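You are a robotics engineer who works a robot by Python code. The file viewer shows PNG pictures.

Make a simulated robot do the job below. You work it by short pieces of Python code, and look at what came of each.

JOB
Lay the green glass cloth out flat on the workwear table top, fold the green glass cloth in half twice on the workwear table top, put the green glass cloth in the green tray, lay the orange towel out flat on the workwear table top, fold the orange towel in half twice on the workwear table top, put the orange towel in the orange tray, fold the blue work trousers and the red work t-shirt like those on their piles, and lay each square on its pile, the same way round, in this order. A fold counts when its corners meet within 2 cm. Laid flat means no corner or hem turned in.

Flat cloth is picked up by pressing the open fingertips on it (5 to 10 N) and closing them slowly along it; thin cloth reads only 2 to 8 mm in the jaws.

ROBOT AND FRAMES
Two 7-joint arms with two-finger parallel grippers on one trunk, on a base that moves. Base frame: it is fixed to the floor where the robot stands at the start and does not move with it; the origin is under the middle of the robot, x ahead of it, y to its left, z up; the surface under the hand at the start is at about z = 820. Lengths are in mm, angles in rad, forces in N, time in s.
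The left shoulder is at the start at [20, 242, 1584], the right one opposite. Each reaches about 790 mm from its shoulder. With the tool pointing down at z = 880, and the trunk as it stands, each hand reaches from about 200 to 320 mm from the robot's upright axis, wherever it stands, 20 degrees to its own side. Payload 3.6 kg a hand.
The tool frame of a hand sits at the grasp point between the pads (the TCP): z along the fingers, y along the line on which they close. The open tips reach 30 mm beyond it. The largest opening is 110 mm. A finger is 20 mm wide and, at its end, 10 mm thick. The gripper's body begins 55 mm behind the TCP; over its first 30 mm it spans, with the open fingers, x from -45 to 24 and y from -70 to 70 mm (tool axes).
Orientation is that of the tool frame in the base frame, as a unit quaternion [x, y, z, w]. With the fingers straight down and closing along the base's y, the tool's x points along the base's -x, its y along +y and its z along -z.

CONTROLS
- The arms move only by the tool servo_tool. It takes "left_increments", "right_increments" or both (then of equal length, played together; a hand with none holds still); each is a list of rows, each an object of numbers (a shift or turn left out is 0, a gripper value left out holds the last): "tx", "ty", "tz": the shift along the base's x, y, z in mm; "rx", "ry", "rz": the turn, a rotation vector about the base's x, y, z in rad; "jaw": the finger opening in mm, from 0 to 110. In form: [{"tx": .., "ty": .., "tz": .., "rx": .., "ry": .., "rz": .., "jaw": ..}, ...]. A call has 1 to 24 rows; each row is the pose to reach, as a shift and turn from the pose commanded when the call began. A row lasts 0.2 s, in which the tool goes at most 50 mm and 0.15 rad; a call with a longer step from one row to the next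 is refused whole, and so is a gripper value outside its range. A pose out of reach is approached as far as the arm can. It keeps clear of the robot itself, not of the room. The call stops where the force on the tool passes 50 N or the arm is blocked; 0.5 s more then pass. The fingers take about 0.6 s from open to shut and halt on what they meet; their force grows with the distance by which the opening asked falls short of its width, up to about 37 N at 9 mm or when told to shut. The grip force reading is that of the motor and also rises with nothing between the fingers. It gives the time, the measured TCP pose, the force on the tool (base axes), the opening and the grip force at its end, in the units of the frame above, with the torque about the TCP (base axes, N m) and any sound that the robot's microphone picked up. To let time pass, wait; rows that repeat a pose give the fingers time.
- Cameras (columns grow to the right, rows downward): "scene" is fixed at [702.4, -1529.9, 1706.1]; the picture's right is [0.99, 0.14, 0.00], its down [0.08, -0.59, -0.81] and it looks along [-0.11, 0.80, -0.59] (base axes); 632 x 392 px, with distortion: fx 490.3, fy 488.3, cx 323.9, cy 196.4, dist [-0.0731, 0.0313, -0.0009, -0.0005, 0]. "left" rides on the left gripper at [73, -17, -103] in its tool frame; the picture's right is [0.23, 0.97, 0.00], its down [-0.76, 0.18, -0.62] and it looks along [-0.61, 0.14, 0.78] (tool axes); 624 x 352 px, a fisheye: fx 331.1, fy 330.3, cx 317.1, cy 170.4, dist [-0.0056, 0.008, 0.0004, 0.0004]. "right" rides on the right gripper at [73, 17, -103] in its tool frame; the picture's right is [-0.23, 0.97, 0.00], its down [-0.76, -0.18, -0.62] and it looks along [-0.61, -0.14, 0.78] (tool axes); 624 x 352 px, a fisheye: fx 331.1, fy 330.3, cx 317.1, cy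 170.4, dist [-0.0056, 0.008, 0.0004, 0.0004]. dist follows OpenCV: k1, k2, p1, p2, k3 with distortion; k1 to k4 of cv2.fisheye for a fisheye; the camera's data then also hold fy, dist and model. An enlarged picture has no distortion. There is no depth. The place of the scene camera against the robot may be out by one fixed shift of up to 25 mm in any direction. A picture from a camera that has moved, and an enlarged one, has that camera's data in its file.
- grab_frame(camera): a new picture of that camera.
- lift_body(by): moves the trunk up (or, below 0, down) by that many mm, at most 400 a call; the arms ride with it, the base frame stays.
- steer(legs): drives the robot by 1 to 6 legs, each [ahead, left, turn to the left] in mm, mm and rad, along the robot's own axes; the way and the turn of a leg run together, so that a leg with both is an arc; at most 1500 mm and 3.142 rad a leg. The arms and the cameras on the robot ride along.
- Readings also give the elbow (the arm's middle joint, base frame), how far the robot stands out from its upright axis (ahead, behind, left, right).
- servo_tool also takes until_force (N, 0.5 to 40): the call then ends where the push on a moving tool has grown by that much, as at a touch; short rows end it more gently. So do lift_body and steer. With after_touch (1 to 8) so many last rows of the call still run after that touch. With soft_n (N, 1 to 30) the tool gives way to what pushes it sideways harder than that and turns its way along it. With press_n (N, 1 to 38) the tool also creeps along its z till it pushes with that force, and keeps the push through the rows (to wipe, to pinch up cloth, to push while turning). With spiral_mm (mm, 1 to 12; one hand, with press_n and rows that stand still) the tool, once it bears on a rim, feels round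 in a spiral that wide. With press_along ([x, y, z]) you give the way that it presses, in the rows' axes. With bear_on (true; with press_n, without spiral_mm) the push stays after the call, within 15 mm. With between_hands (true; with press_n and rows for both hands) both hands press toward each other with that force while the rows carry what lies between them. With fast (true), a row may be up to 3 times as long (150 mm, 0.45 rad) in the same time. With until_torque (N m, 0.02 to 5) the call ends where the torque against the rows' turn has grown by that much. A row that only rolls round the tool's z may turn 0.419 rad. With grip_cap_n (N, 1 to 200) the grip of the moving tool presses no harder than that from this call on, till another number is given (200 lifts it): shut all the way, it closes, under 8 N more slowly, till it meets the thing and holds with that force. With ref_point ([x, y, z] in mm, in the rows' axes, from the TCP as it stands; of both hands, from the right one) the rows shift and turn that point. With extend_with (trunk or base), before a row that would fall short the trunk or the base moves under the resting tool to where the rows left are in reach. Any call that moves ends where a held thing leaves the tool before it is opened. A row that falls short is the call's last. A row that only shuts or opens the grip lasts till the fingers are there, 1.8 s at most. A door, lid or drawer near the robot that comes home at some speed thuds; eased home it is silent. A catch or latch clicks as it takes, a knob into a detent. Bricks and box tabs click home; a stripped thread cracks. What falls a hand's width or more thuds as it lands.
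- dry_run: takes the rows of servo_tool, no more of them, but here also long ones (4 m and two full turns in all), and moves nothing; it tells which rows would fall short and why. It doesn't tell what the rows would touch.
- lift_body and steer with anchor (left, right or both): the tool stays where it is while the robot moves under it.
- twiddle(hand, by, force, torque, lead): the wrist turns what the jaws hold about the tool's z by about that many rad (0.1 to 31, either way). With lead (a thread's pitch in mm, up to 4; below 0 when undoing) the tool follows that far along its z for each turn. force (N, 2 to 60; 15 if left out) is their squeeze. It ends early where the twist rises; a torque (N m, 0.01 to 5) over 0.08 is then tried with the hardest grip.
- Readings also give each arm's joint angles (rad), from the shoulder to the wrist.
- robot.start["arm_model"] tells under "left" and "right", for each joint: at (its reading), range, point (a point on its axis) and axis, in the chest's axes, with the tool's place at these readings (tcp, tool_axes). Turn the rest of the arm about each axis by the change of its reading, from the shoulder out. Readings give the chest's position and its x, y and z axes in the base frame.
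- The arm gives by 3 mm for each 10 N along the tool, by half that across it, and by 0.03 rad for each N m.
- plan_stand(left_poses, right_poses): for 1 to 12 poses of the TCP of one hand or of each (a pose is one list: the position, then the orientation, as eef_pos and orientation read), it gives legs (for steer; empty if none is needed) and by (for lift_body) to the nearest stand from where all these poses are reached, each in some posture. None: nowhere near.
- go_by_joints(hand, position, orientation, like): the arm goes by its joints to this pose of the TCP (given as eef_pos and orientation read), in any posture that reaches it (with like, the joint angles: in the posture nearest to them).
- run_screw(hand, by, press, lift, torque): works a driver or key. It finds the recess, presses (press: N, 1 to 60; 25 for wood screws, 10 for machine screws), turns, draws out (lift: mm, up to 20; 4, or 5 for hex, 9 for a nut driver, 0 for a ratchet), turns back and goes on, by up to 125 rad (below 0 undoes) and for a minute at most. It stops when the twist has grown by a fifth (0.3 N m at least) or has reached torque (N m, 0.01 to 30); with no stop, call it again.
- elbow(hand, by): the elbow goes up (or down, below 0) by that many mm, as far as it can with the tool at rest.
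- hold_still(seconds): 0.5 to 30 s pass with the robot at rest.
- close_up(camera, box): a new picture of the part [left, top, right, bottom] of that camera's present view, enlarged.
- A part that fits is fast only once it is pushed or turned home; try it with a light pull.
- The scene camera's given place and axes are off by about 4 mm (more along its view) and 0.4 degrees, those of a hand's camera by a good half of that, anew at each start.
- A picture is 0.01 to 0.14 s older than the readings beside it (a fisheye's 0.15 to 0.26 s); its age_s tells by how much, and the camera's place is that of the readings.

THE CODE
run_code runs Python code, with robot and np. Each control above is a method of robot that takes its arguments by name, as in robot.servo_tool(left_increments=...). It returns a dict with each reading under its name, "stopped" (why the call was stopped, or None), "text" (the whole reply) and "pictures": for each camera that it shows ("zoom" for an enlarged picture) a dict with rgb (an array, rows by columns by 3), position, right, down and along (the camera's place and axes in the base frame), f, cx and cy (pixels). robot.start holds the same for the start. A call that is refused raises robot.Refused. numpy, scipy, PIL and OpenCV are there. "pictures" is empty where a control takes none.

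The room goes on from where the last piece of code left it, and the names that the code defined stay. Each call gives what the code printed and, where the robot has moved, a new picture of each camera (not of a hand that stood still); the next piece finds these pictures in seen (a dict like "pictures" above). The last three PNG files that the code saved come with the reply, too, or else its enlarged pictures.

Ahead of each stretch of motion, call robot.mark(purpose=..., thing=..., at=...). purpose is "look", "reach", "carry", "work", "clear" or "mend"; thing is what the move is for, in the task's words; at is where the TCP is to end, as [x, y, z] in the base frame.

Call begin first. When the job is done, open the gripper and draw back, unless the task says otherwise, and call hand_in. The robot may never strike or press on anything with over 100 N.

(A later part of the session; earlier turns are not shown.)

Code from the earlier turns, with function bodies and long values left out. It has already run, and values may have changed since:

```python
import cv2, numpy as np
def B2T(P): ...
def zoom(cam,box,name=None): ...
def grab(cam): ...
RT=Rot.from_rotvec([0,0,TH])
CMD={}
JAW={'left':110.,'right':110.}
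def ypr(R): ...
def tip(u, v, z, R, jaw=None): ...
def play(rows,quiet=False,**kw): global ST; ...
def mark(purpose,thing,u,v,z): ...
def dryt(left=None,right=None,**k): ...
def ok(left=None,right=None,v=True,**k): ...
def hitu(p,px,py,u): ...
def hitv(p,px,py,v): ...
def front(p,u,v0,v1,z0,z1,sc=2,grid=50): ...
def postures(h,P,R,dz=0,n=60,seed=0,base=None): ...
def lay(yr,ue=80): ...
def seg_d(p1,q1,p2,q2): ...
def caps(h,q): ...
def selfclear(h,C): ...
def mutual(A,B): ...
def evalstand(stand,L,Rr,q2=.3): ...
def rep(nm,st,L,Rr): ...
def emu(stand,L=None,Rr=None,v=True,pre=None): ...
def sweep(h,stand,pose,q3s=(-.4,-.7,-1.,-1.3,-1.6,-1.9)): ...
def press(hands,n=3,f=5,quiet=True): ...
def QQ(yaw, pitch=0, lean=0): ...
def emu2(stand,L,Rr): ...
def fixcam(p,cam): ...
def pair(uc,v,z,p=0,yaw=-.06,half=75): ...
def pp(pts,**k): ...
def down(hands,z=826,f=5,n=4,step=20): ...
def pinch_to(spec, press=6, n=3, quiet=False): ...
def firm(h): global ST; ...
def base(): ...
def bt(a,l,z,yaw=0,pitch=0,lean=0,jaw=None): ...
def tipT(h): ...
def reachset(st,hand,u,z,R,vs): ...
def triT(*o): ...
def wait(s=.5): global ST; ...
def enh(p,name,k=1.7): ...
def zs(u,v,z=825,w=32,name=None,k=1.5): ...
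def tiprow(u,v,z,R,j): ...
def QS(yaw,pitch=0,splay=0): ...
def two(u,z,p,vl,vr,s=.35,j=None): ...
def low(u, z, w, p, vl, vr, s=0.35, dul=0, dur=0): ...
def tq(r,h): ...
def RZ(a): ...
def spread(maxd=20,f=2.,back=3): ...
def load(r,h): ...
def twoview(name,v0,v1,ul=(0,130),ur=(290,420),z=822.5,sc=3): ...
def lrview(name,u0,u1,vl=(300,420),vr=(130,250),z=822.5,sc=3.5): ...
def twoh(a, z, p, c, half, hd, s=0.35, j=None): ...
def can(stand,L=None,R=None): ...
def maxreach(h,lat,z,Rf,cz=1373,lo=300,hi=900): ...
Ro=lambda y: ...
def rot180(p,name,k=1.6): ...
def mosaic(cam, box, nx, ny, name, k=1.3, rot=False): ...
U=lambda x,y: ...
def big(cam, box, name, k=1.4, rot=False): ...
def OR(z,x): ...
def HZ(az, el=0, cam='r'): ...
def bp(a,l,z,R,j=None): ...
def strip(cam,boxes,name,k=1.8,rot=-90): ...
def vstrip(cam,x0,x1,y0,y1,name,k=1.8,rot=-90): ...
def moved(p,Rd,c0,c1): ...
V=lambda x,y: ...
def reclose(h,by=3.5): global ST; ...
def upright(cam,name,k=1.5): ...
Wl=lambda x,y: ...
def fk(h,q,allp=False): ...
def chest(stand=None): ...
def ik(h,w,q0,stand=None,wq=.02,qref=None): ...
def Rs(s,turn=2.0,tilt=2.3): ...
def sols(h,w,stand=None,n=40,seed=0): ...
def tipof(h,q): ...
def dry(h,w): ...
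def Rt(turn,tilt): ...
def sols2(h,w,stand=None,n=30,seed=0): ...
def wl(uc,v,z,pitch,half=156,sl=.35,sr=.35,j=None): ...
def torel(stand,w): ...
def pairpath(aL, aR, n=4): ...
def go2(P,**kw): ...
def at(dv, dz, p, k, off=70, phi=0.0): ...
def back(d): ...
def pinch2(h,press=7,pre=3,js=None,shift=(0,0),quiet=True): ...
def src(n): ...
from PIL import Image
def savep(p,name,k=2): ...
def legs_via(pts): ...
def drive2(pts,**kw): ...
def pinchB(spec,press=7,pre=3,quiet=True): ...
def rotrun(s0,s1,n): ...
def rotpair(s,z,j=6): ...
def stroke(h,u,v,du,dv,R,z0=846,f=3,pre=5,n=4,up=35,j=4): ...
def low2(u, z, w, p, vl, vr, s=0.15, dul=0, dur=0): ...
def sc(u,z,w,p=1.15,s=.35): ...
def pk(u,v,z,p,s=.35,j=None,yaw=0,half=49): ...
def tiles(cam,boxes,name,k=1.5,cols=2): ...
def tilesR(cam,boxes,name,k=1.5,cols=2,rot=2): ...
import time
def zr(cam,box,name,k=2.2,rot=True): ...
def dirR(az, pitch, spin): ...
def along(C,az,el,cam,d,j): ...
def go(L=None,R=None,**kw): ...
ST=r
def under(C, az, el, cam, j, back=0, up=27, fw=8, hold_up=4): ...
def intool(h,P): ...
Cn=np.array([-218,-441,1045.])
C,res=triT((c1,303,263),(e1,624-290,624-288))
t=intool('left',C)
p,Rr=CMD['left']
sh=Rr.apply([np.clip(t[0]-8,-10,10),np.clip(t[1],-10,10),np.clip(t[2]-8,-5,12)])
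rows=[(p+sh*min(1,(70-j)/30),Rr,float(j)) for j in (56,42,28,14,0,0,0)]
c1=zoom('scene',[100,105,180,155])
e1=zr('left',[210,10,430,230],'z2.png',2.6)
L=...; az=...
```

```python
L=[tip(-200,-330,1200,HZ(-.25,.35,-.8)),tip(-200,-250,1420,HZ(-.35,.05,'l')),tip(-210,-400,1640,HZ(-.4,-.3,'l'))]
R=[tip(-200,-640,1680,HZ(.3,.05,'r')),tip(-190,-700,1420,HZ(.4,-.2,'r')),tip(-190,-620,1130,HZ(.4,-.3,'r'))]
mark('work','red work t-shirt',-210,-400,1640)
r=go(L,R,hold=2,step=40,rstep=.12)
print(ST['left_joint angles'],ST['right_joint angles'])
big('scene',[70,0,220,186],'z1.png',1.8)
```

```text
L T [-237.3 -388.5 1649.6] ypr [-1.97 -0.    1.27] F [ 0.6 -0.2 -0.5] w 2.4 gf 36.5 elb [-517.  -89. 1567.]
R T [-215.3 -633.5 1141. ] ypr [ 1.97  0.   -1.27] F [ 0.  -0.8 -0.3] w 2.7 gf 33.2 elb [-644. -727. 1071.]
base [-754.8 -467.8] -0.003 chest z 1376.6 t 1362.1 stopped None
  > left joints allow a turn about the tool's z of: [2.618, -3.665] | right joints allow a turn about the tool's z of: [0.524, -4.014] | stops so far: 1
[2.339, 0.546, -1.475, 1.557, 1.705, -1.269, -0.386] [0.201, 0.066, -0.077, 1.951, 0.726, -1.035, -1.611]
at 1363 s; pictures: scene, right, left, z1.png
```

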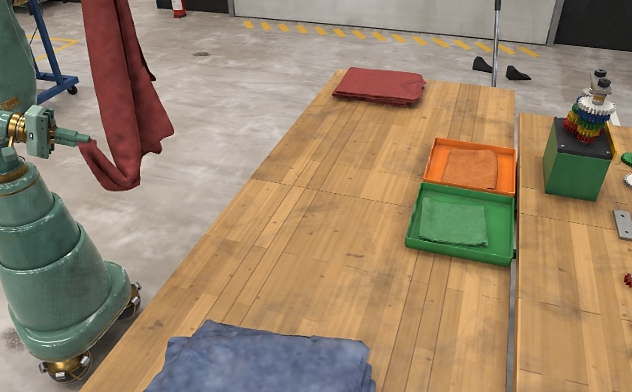

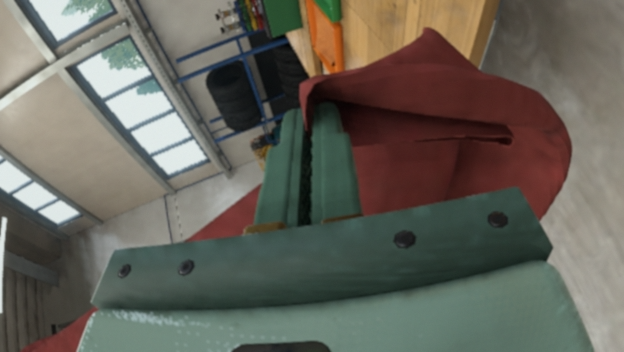

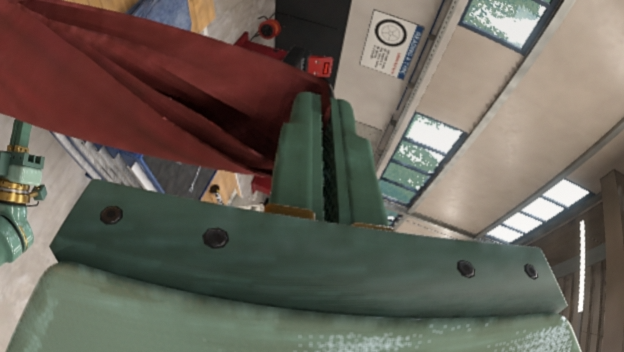

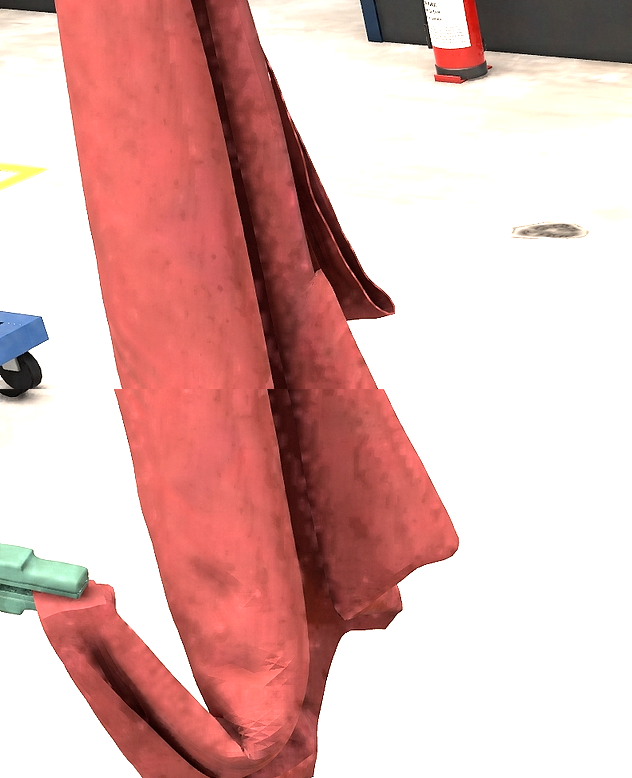

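```python
mark('reach','red work t-shirt',-150,-400,1150)
r=robot.servo_tool(right_increments=[{'jaw':40}]); ST=r; JAW['right']=40.
r=go(None,[tip(-240,-660,1130,HZ(.9,-.1,.8),64)],hold=3)
wait(2.5)
big('scene',[70,0,220,220],'z1.png',1.8); pr=grab('right'); savep(pr,'z2.png',2)
```

```text
L T [-235.4 -389.9 1649.8] ypr [-1.97 -0.    1.27] F [ 0.2  0.  -1.5] w 2.4 gf 36.7 elb [-518.  -89. 1566.]
R T [-258.3 -685.3 1134.4] ypr [ 2.37  0.76 -1.43] F [-0.1  0.4 -0.6] w 63.5 gf 0.2 elb [-659. -823. 1090.]
base [-754.8 -467.8] -0.003 chest z 1374.7 t 1367.1 stopped None
  > right joints allow a turn about the tool's z of: [5.411, -1.396] | stops so far: 1
at 1372 s; pictures: scene, right, z1.png, z2.png
```

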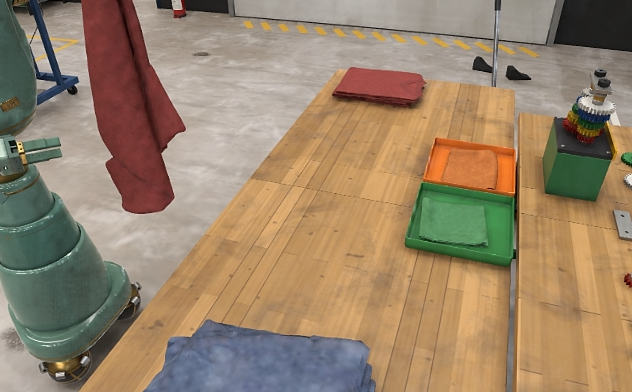

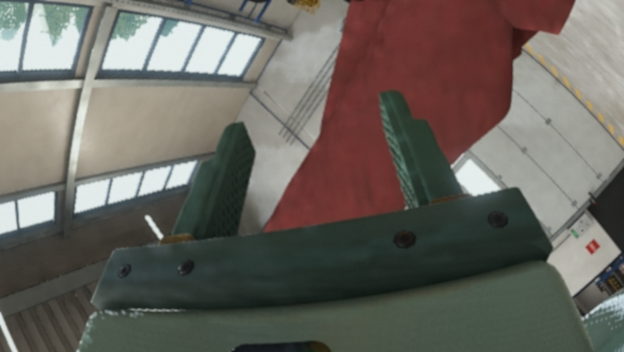

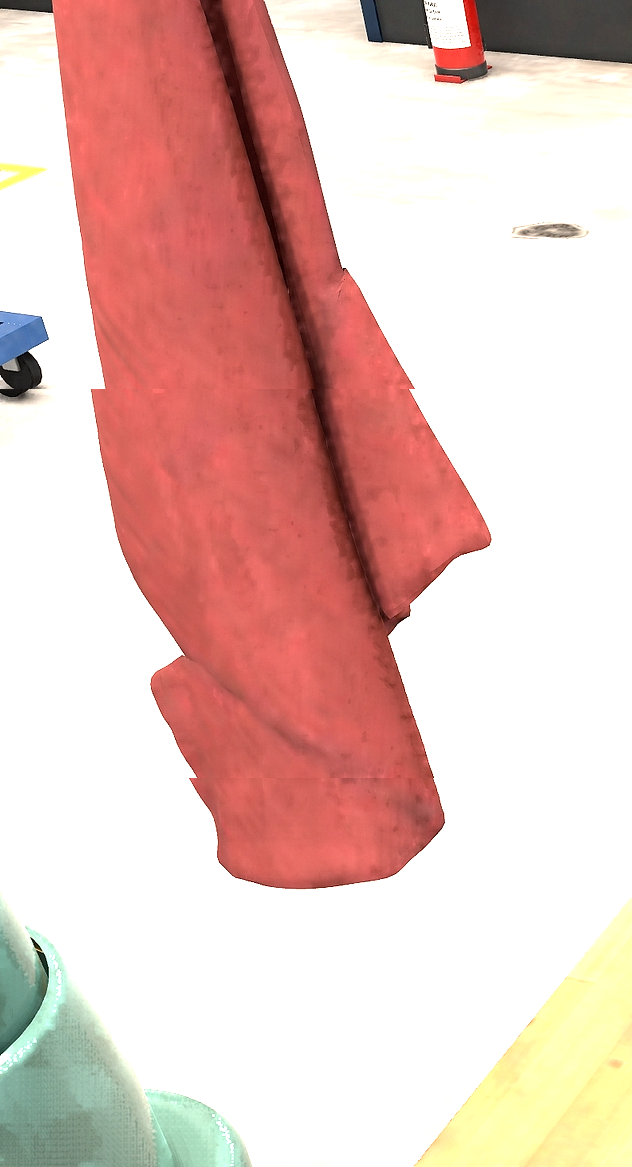

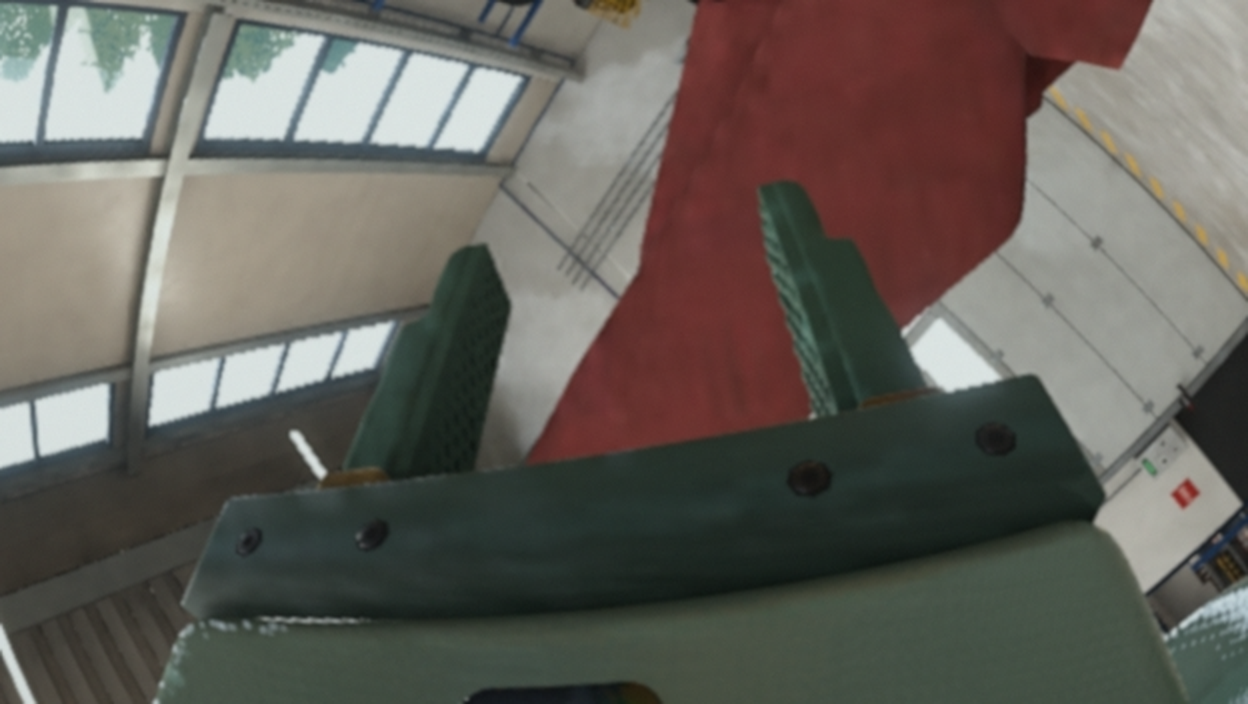

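```python
pl=grab('left'); savep(pl,'z1.png',2)
f1=zr('left',[130,0,350,220],'z2.png',3,False); f2=zr('left',[0,0,200,200],'z3.png',3,False)
print(B2T(pl['position']),RT.inv().apply(pl['right']).round(2),RT.inv().apply(pl['down']).round(2),RT.inv().apply(pl['along']).round(2))
```

```text
[-302.81 -282.17 1663.2 ] [0.35 0.1  0.93] [-0.8  -0.49  0.35] [ 0.49 -0.87 -0.1 ]
at 1372 s; pictures: z1.png, z2.png, z3.png
```

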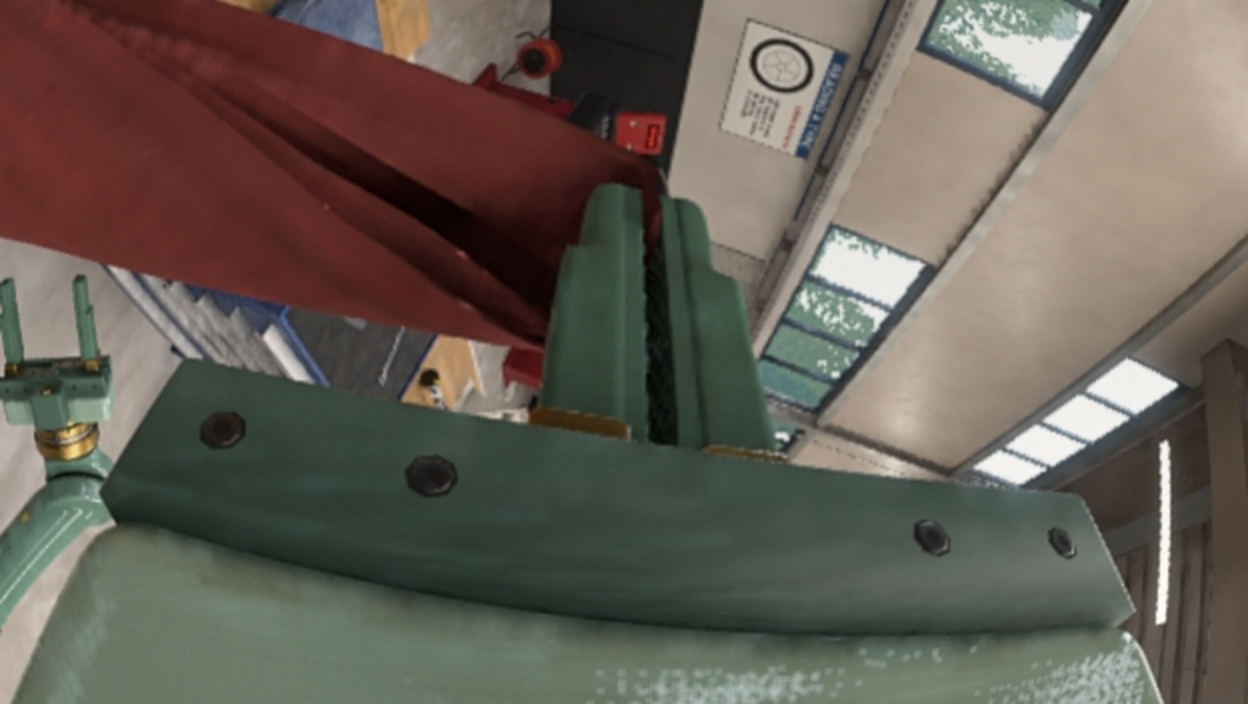

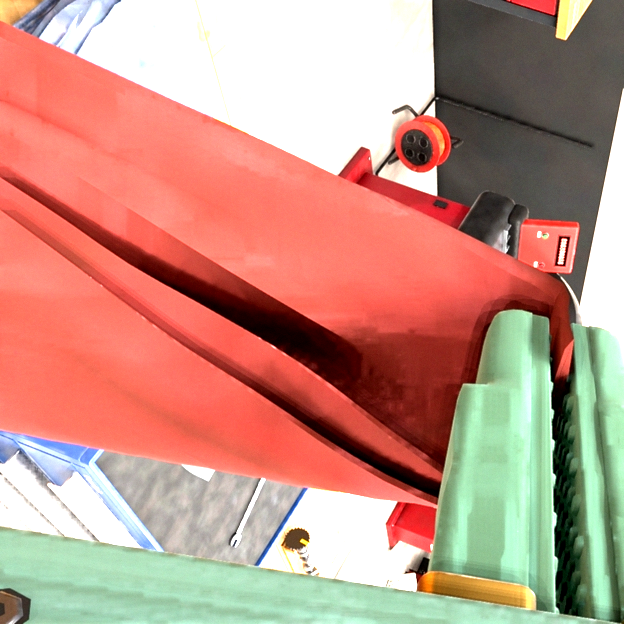

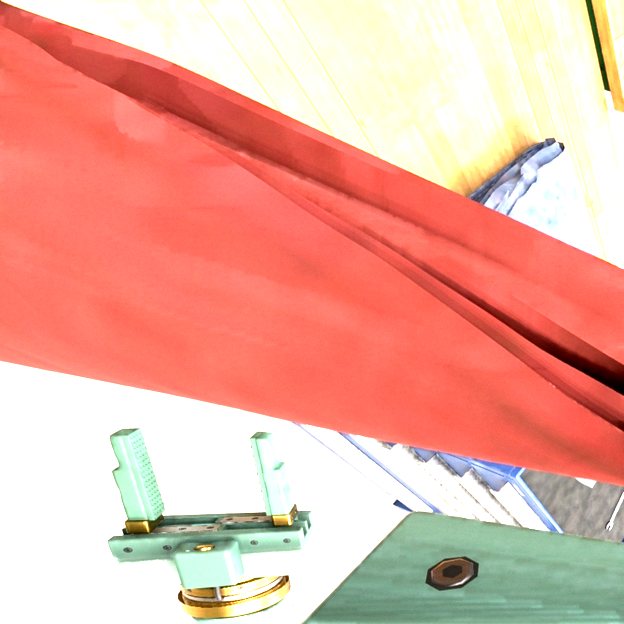

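```python
R0=HZ(-.4,-.3,'l')
def spinL(s,el=-1.0,az=-.5): return HZ(az,el,-1.571-s)
for z in (1500,1560):
  for s in (1.2,1.8,2.4):
    for az,el in((-.5,-1.0),(-.2,-1.1)):
        L=[tip(-215,-415,1590,spinL(s/2,-.65,-.45)),tip(-220,-440,z,spinL(s,el,az))]
        print(z,s,az,el,ok(L,v=False))
```

```text
1500 1.2 -0.5 -1.0 True
1500 1.2 -0.2 -1.1 True
1500 1.8 -0.5 -1.0 True
1500 1.8 -0.2 -1.1 True
1500 2.4 -0.5 -1.0 True
1500 2.4 -0.2 -1.1 True
1560 1.2 -0.5 -1.0 True
1560 1.2 -0.2 -1.1 True
1560 1.8 -0.5 -1.0 True
1560 1.8 -0.2 -1.1 True
1560 2.4 -0.5 -1.0 True
1560 2.4 -0.2 -1.1 True
at 1372 s; pictures: scene
```

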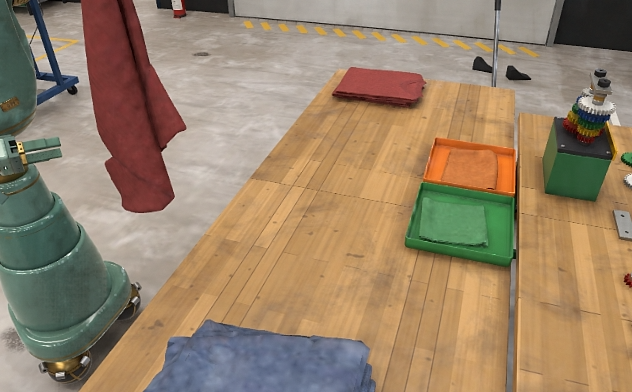

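```python
for el in (-1.3,-1.2,-1.1):
    L=[tip(-215,-415,1590,spinL(-.4,-.75,-.4)),tip(-220,-440,1510,spinL(-1.2,el,-.3))]
    R=[tip(-320,-640,1070,HZ(.8,-.1,.4),64),tip(-380,-570,990,HZ(.7,-.1,'d'),70)]
    if ok(L,R): break
print(el)
mark('reach','red work t-shirt',-320,-440,1010)
r=go(L,R,hold=3,rstep=.12)
wait(2.5)
big('scene',[80,0,230,279],'z1.png',1.8); pr,ang=upright('right','z2.png',1.6); pl=grab('left'); savep(pl,'z3.png',2)
```

```text
-1.3
L T [-228.3 -437.3 1537.2] ypr [-0.69  0.25  0.11] F [-0.  -0.5 -1.7] w 2.4 gf 37.6 elb [-482. -291. 1563.]
R T [-401.9 -589.1  994.9] ypr [ 0.7   1.47 -0.  ] F [0.6 0.2 0.4] w 69.6 gf 0.0 elb [-828. -700. 1079.]
base [-754.8 -467.8] -0.003 chest z 1374.9 t 1376.1 stopped None
  > left joints allow a turn about the tool's z of: [4.189, -2.094] | right joints allow a turn about the tool's z of: [5.411, -0.524] | stops so far: 1
at 1382 s; pictures: scene, right, left, z1.png, z2.png, z3.png
```

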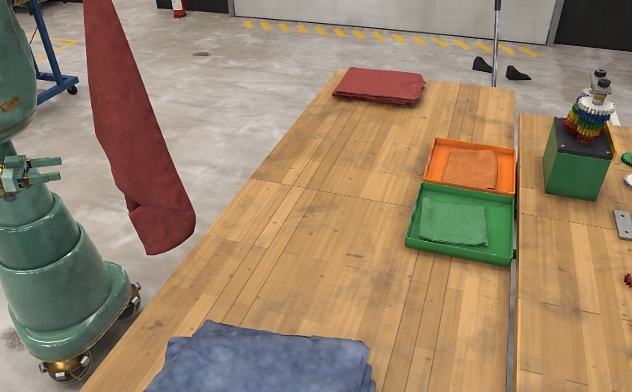

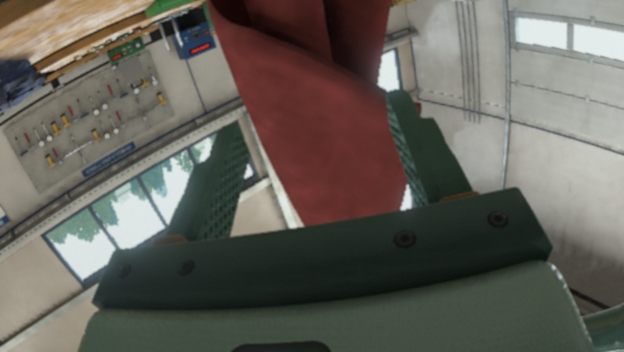

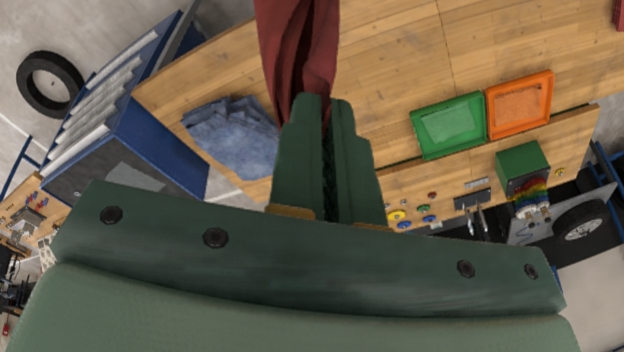

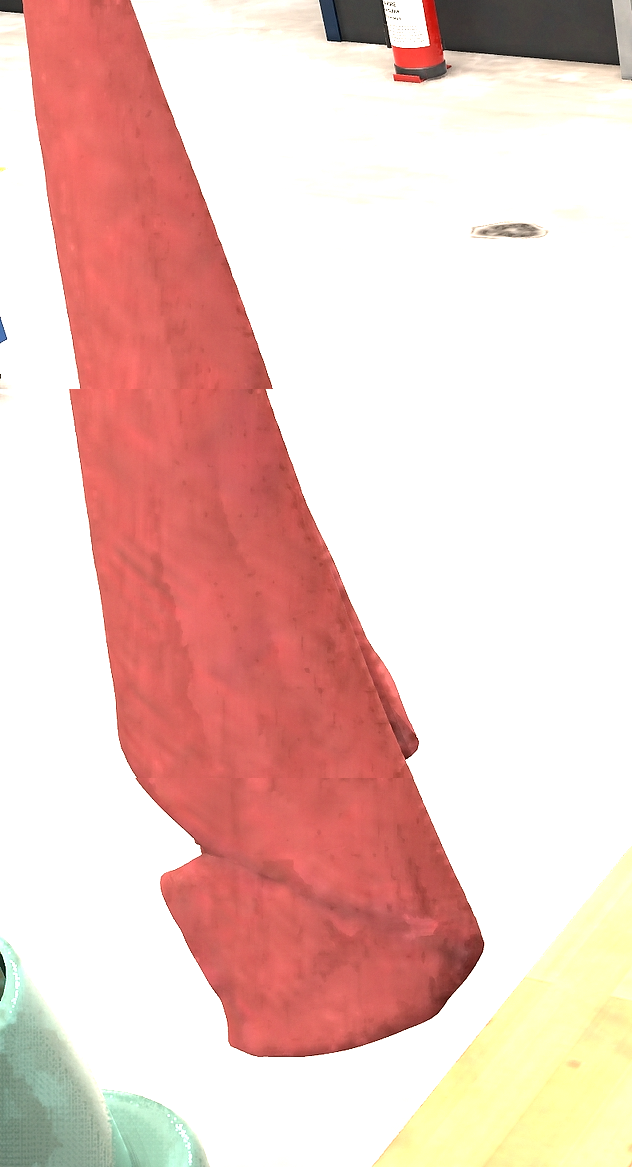

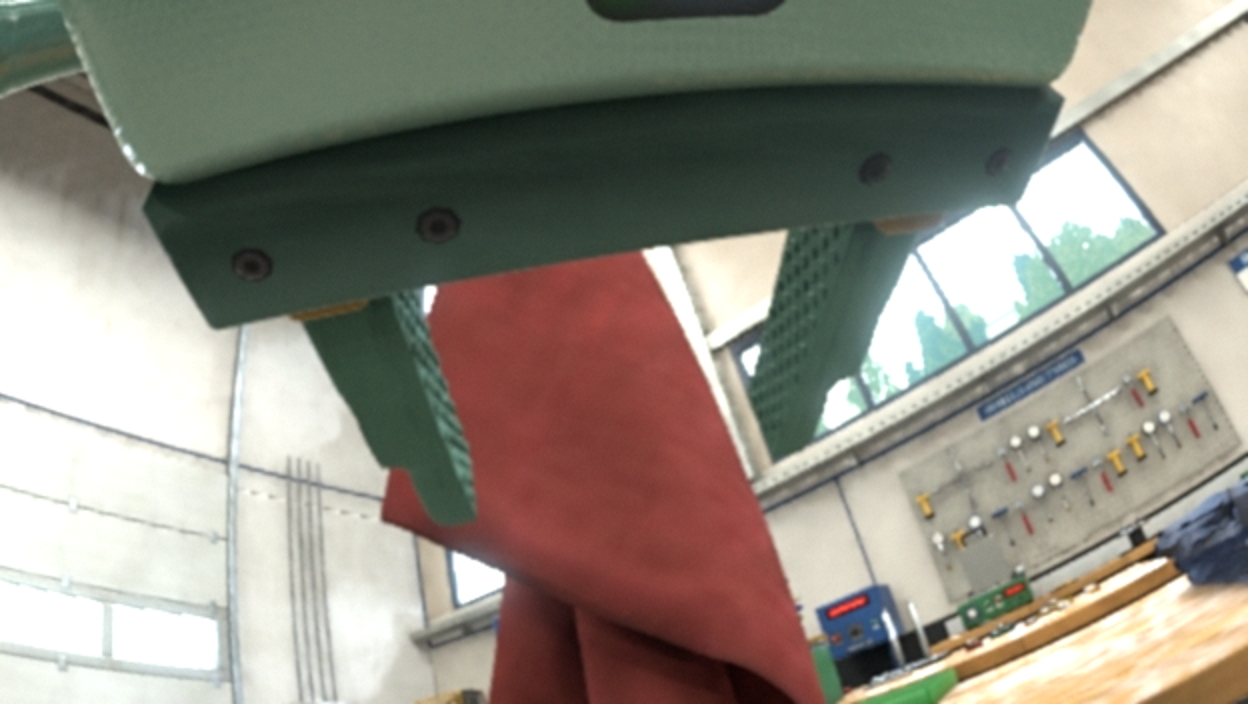

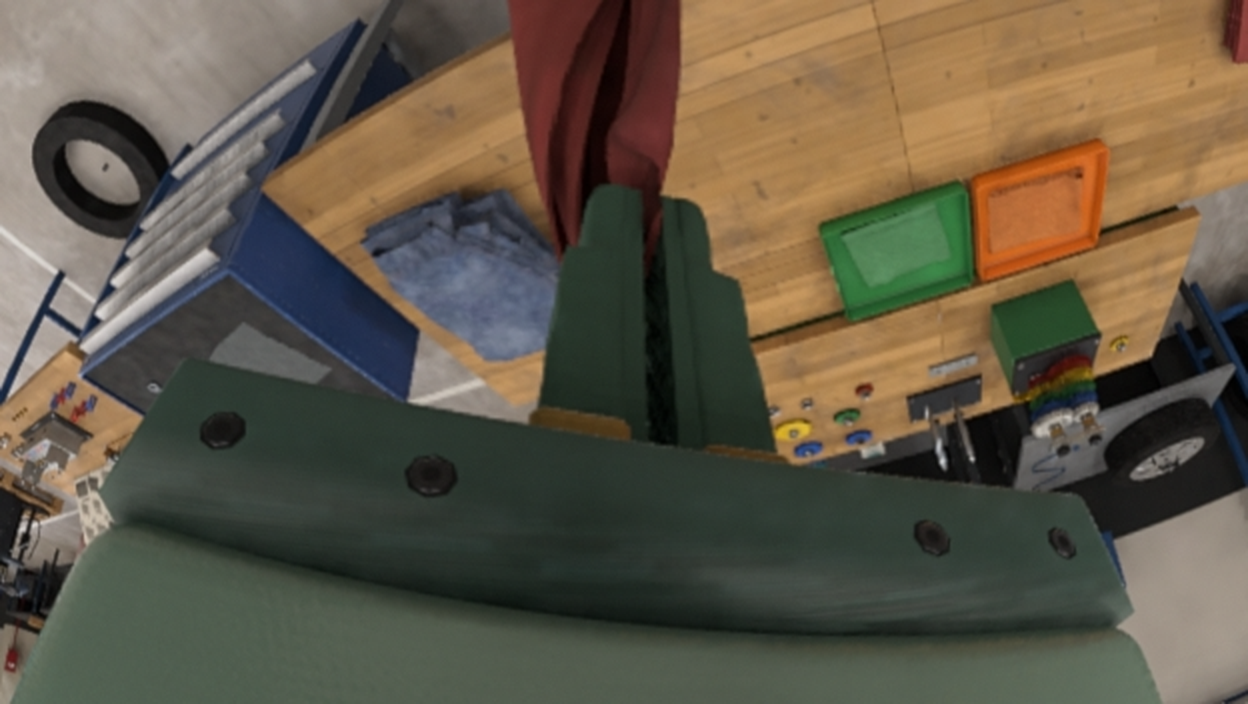

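```python
for s,az in((-2.9,-.1),(-2.8,-.1),(-2.8,-.3),(-2.6,-.3)):
    L=[tip(-210,-450,1510,spinL(-2.,-1.3,-.25)),tip(-195,-470,1510,spinL(s,-1.3,az))]
    if ok(L): break
print(s,az)
r=go(L,hold=3,rstep=.13)
wait(3)
big('scene',[60,40,210,226],'z1.png',1.8); pr,ang=upright('right','z2.png',1.6)
```

```text
15 rows: left hand would fall short: row 5, 6, 7, 8, 9, 10, 11, 12, 13, 14, 15 (row 5: the arm is stretched; short by 3.0 mm and 0.07 rad; the last pose is in reach with the trunk moved by 200.0 mm; with extend_with the robot looks for a place from which the rows are in reach)
14 rows: left hand would fall short: row 5, 6, 7, 8, 9, 10, 11, 12, 13, 14 (row 5: the arm is stretched; short by 4.0 mm and 0.07 rad; the last pose is in reach with the trunk moved by 200.0 mm; with extend_with the robot looks for a place from which the rows are in reach)
13 rows: left hand would fall short: row 5, 6, 7, 8, 9, 10, 11, 12, 13 (row 5: the arm is stretched; short by 3.0 mm and 0.052 rad; the last pose is in reach with the trunk moved by 200.0 mm; with extend_with the robot looks for a place from which the rows are in reach)
11 rows: left hand would fall short: row 5, 6, 7, 8, 9, 10, 11 (row 5: the arm is stretched; short by 3.0 mm and 0.07 rad; the last pose is in reach with the trunk moved by 200.0 mm; with extend_with the robot looks for a place from which the rows are in reach)
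-2.6 -0.3
11 rows: left hand would fall short: row 5, 6, 7, 8, 9, 10, 11 (row 5: the arm is stretched; short by 3.0 mm and 0.07 rad; the last pose is in reach with the trunk moved by 200.0 mm; with extend_with the robot looks for a place from which the rows are in reach)
Traceback (most recent call last):
  File "code503", line 5, in <module>
    r=go(L,hold=3,rstep=.13)
  File "code476", line 2, in go
    if not ok(L,R): raise Exception('not in reach')
                    ^^^^^^^^^^^^^^^^^^^^^^^^^^^^^^^
Exception: not in reach
at 1384 s; pictures: scene
```

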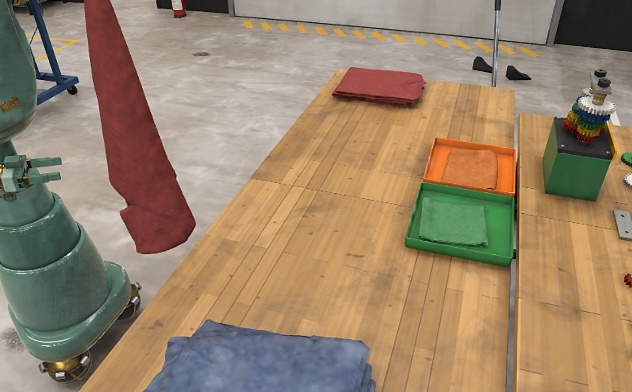

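```python
for s,az,el,z,u in((-2.9,-.2,-1.2,1470,-205),(-2.8,-.2,-1.2,1470,-205),(-2.8,-.3,-1.2,1470,-215),(-2.6,-.3,-1.2,1470,-220)):
    L=[tip(-215,-445,1490,spinL(-2.,-1.25,-.25)),tip(u,-455,z,spinL(s,el,az))]
    if ok(L): break
print(s,az)
r=go(L,hold=3,rstep=.13)
wait(3)
big('scene',[60,40,210,226],'z1.png',1.8); pr,ang=upright('right','z2.png',1.6)
```

```text
-2.9 -0.2
L T [-215.9 -452.2 1498.2] ypr [ 1.14  0.09 -0.36] F [-0.5  0.  -1.5] w 2.4 gf 36.9 elb [-474. -249. 1561.]
R T [-402.2 -589.6  995.4] ypr [ 0.7   1.47 -0.  ] F [-0.   0.1 -0.1] w 69.6 gf 0.0 elb [-828. -700. 1079.]
base [-754.8 -467.8] -0.003 chest z 1374.7 t 1387.8 stopped None
  > left joints allow a turn about the tool's z of: [6.109, -0.524] | stops so far: 1
at 1392 s; pictures: scene, left, z1.png, z2.png
```

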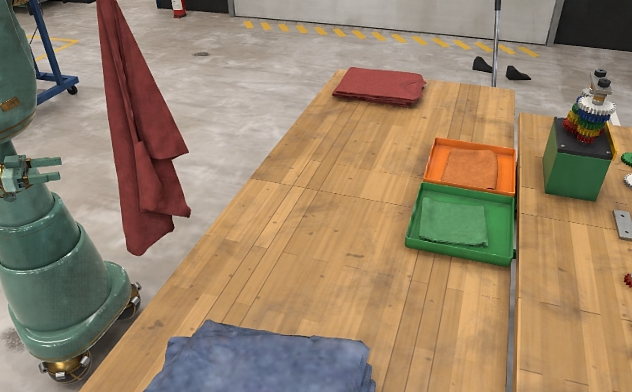

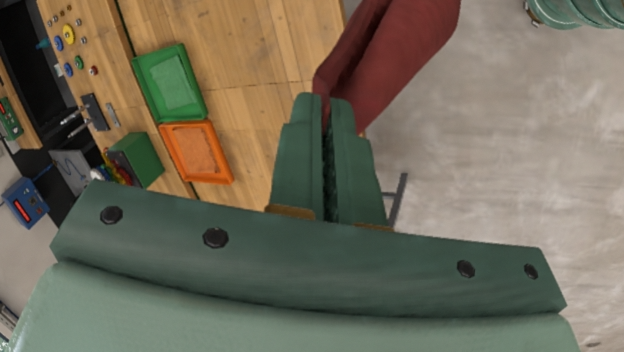

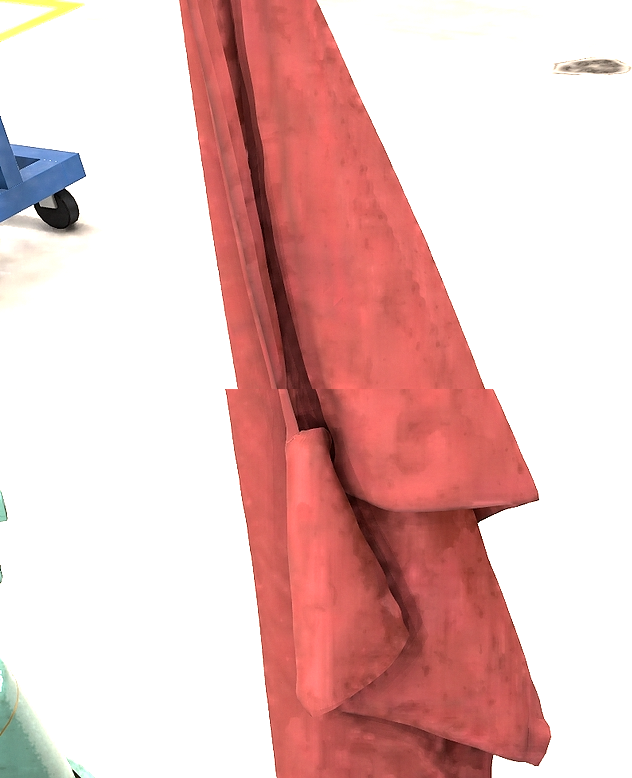

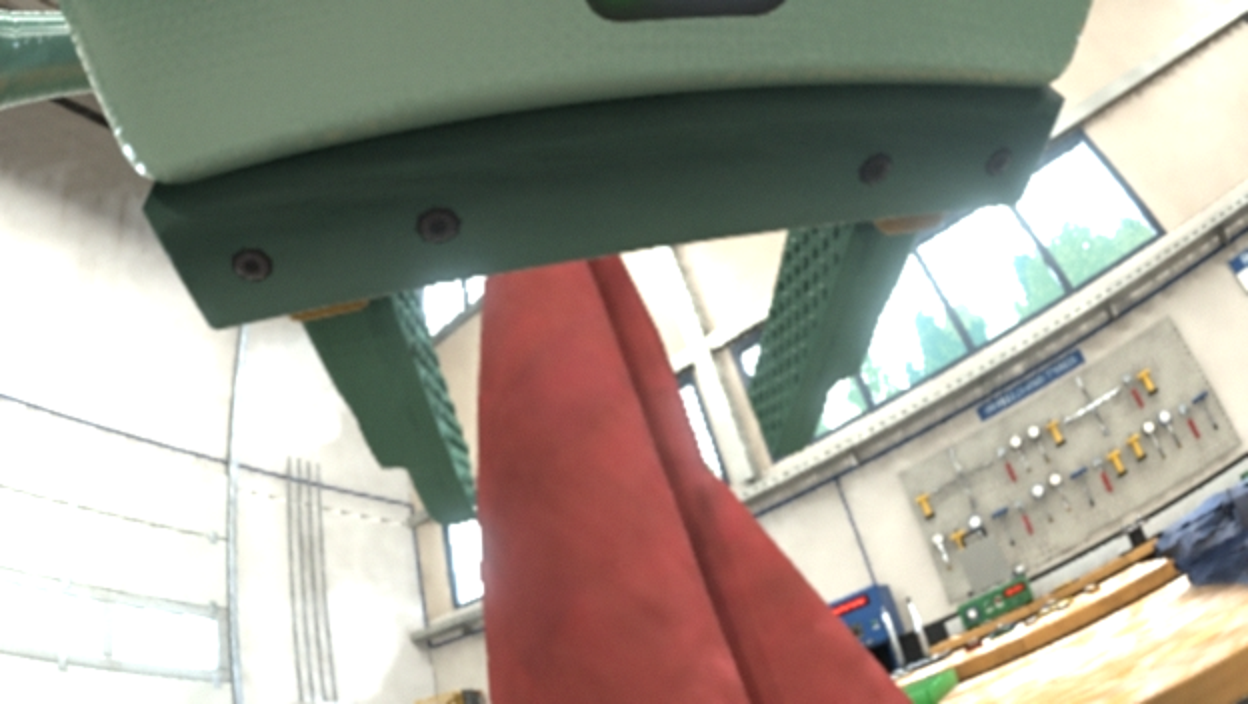

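```python
a=grab('scene'); time.sleep(1.2); b=grab('scene'); time.sleep(1.2); c=grab('scene')
Image.fromarray(np.hstack([x['rgb'][:280,70:230] for x in (a,b,c)])).resize((1440,840),Image.LANCZOS).save('z1.png')
f1=zr('left',[290,0,470,180],'z2.png',2.6,False)
big('scene',[85,0,165,100],'z3.png',2)
```

```text
at 1395 s; pictures: z1.png, z2.png, z3.png
```

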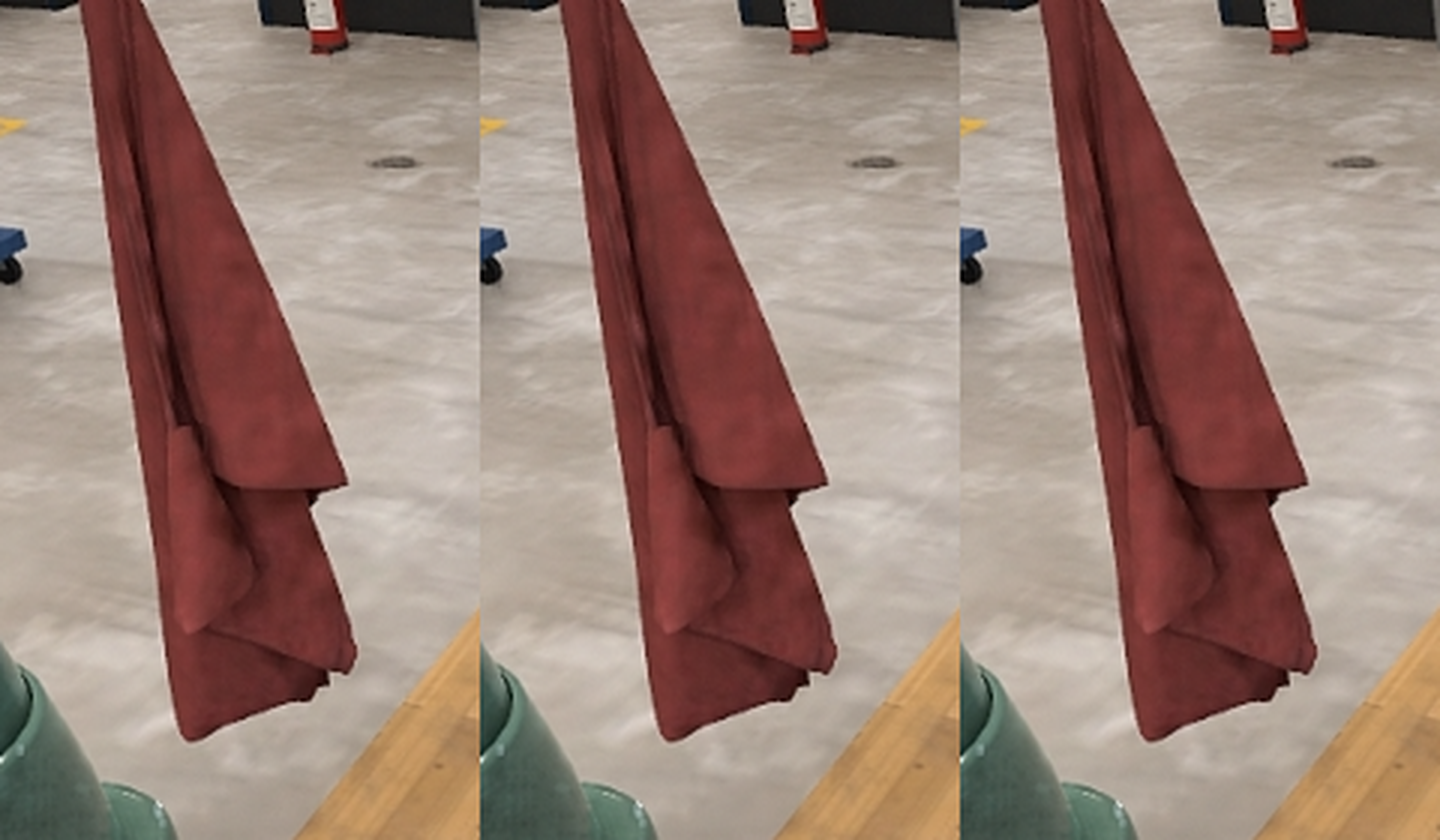

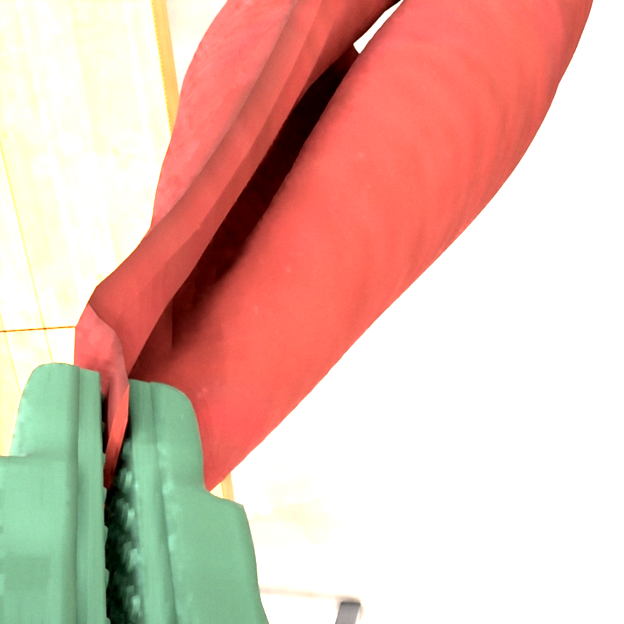

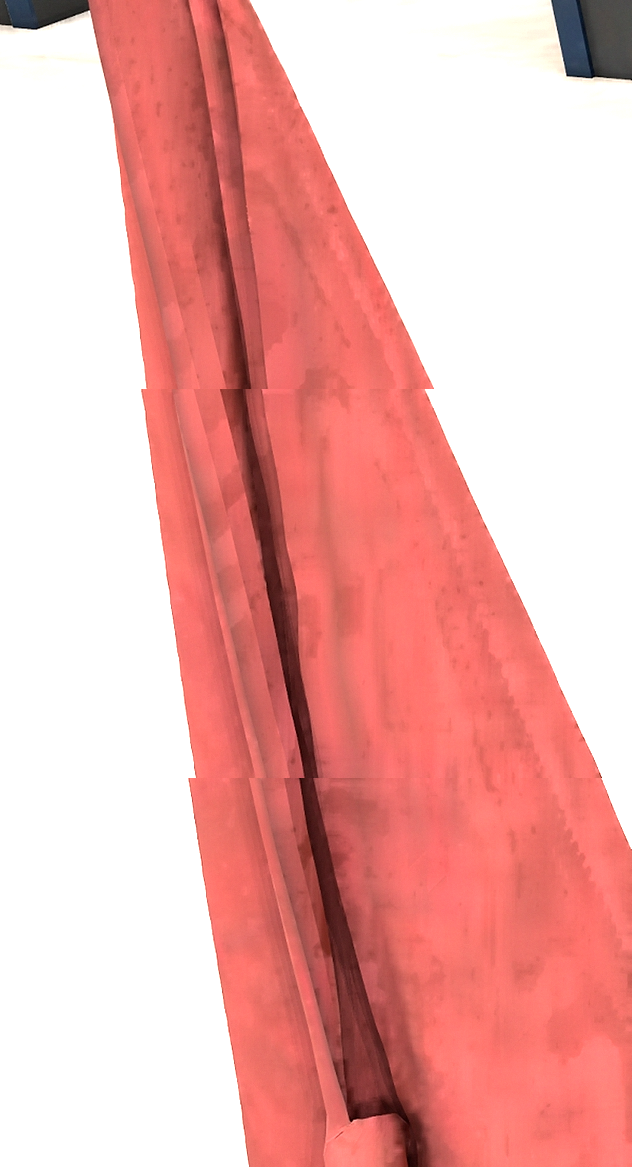

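```python
g1=zoom('scene',[118,125,194,172]); enh(g1,'z1.png',2.6)
g2=zoom('scene',[122,130,162,160]); enh(g2,'z2.png',2.8)
```

```text
at 1395 s; pictures: z1.png, z2.png
```

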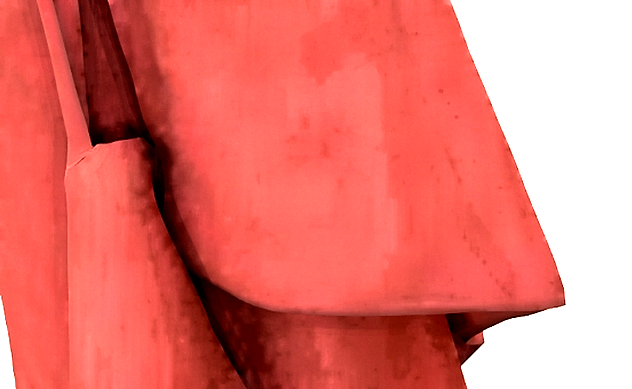

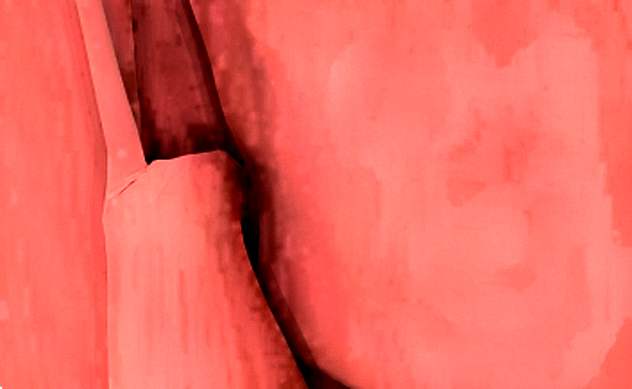

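```python
L=[tip(-208,-450,1490,spinL(-2.1,-1.15,-.25)),tip(-210,-445,1520,spinL(-1.3,-1.1,-.3))]
r=go(L,hold=3,rstep=.13)
wait(3)
big('scene',[60,40,210,226],'z1.png',1.8); pr,ang=upright('right','z2.png',1.6)
```

```text
L T [-222.  -441.  1545.7] ypr [-0.6   0.45  0.14] F [ 0.4  0.1 -1.6] w 2.6 gf 37.1 elb [-464. -242. 1550.]
R T [-402.2 -589.6  995.4] ypr [ 0.7   1.47 -0.  ] F [ 0.6  0.2 -0.5] w 69.6 gf 0.1 elb [-828. -700. 1079.]
base [-754.8 -467.8] -0.003 chest z 1374.7 t 1398.8 stopped None
  > left joints allow a turn about the tool's z of: [4.363, -2.269] | stops so far: 1
at 1403 s; pictures: scene, left, z1.png, z2.png
```

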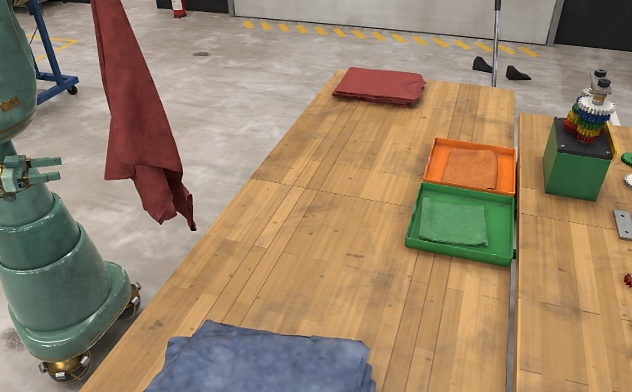

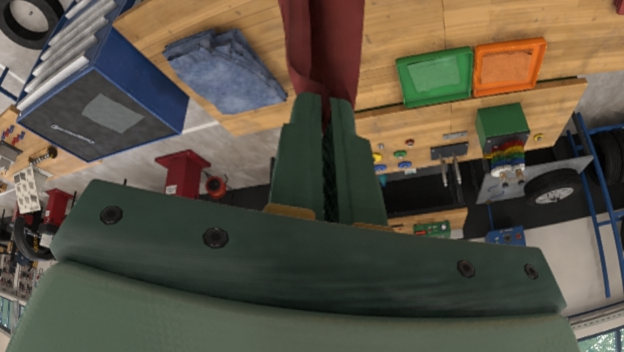

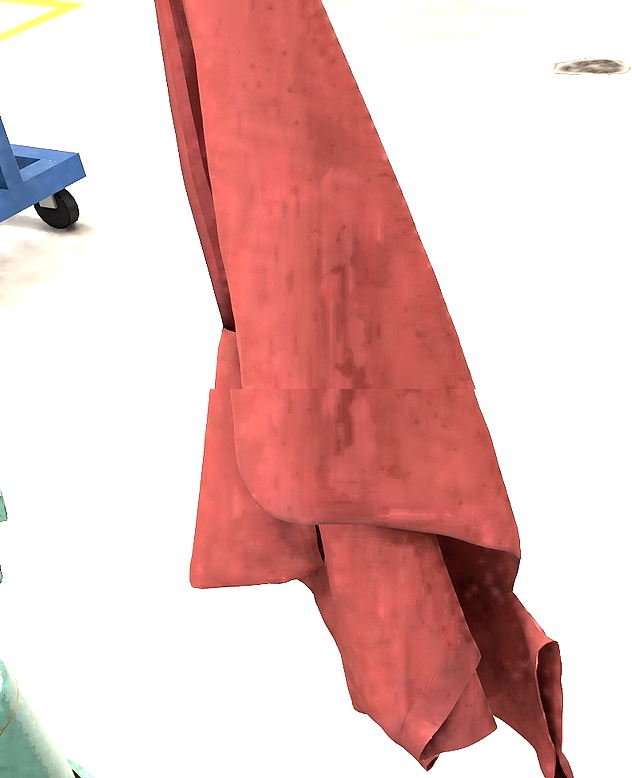

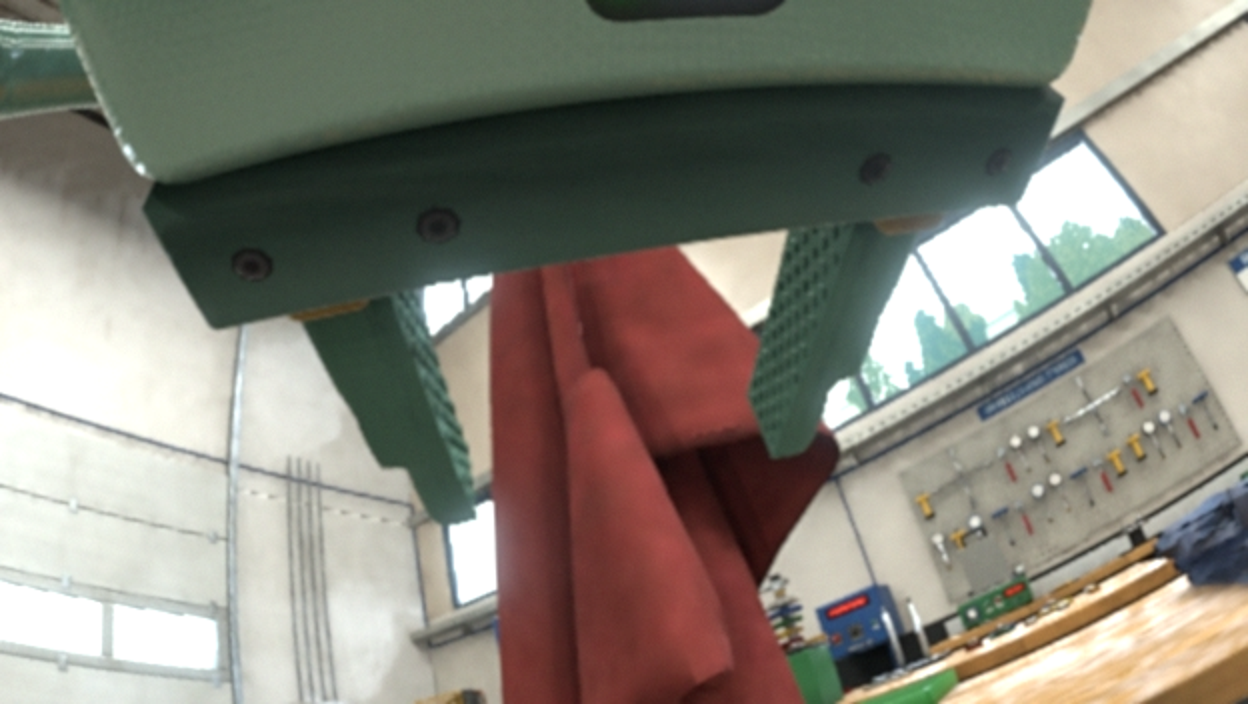

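```python
h1=zr('right',[200,60,370,230],'z1.png',3.0); h2=zr('right',[260,90,350,180],'z2.png',4.0)
g1=zoom('scene',[100,135,190,191]); enh(g1,'z3.png',2.6)
```

```text
at 1403 s; pictures: z1.png, z2.png, z3.png
```

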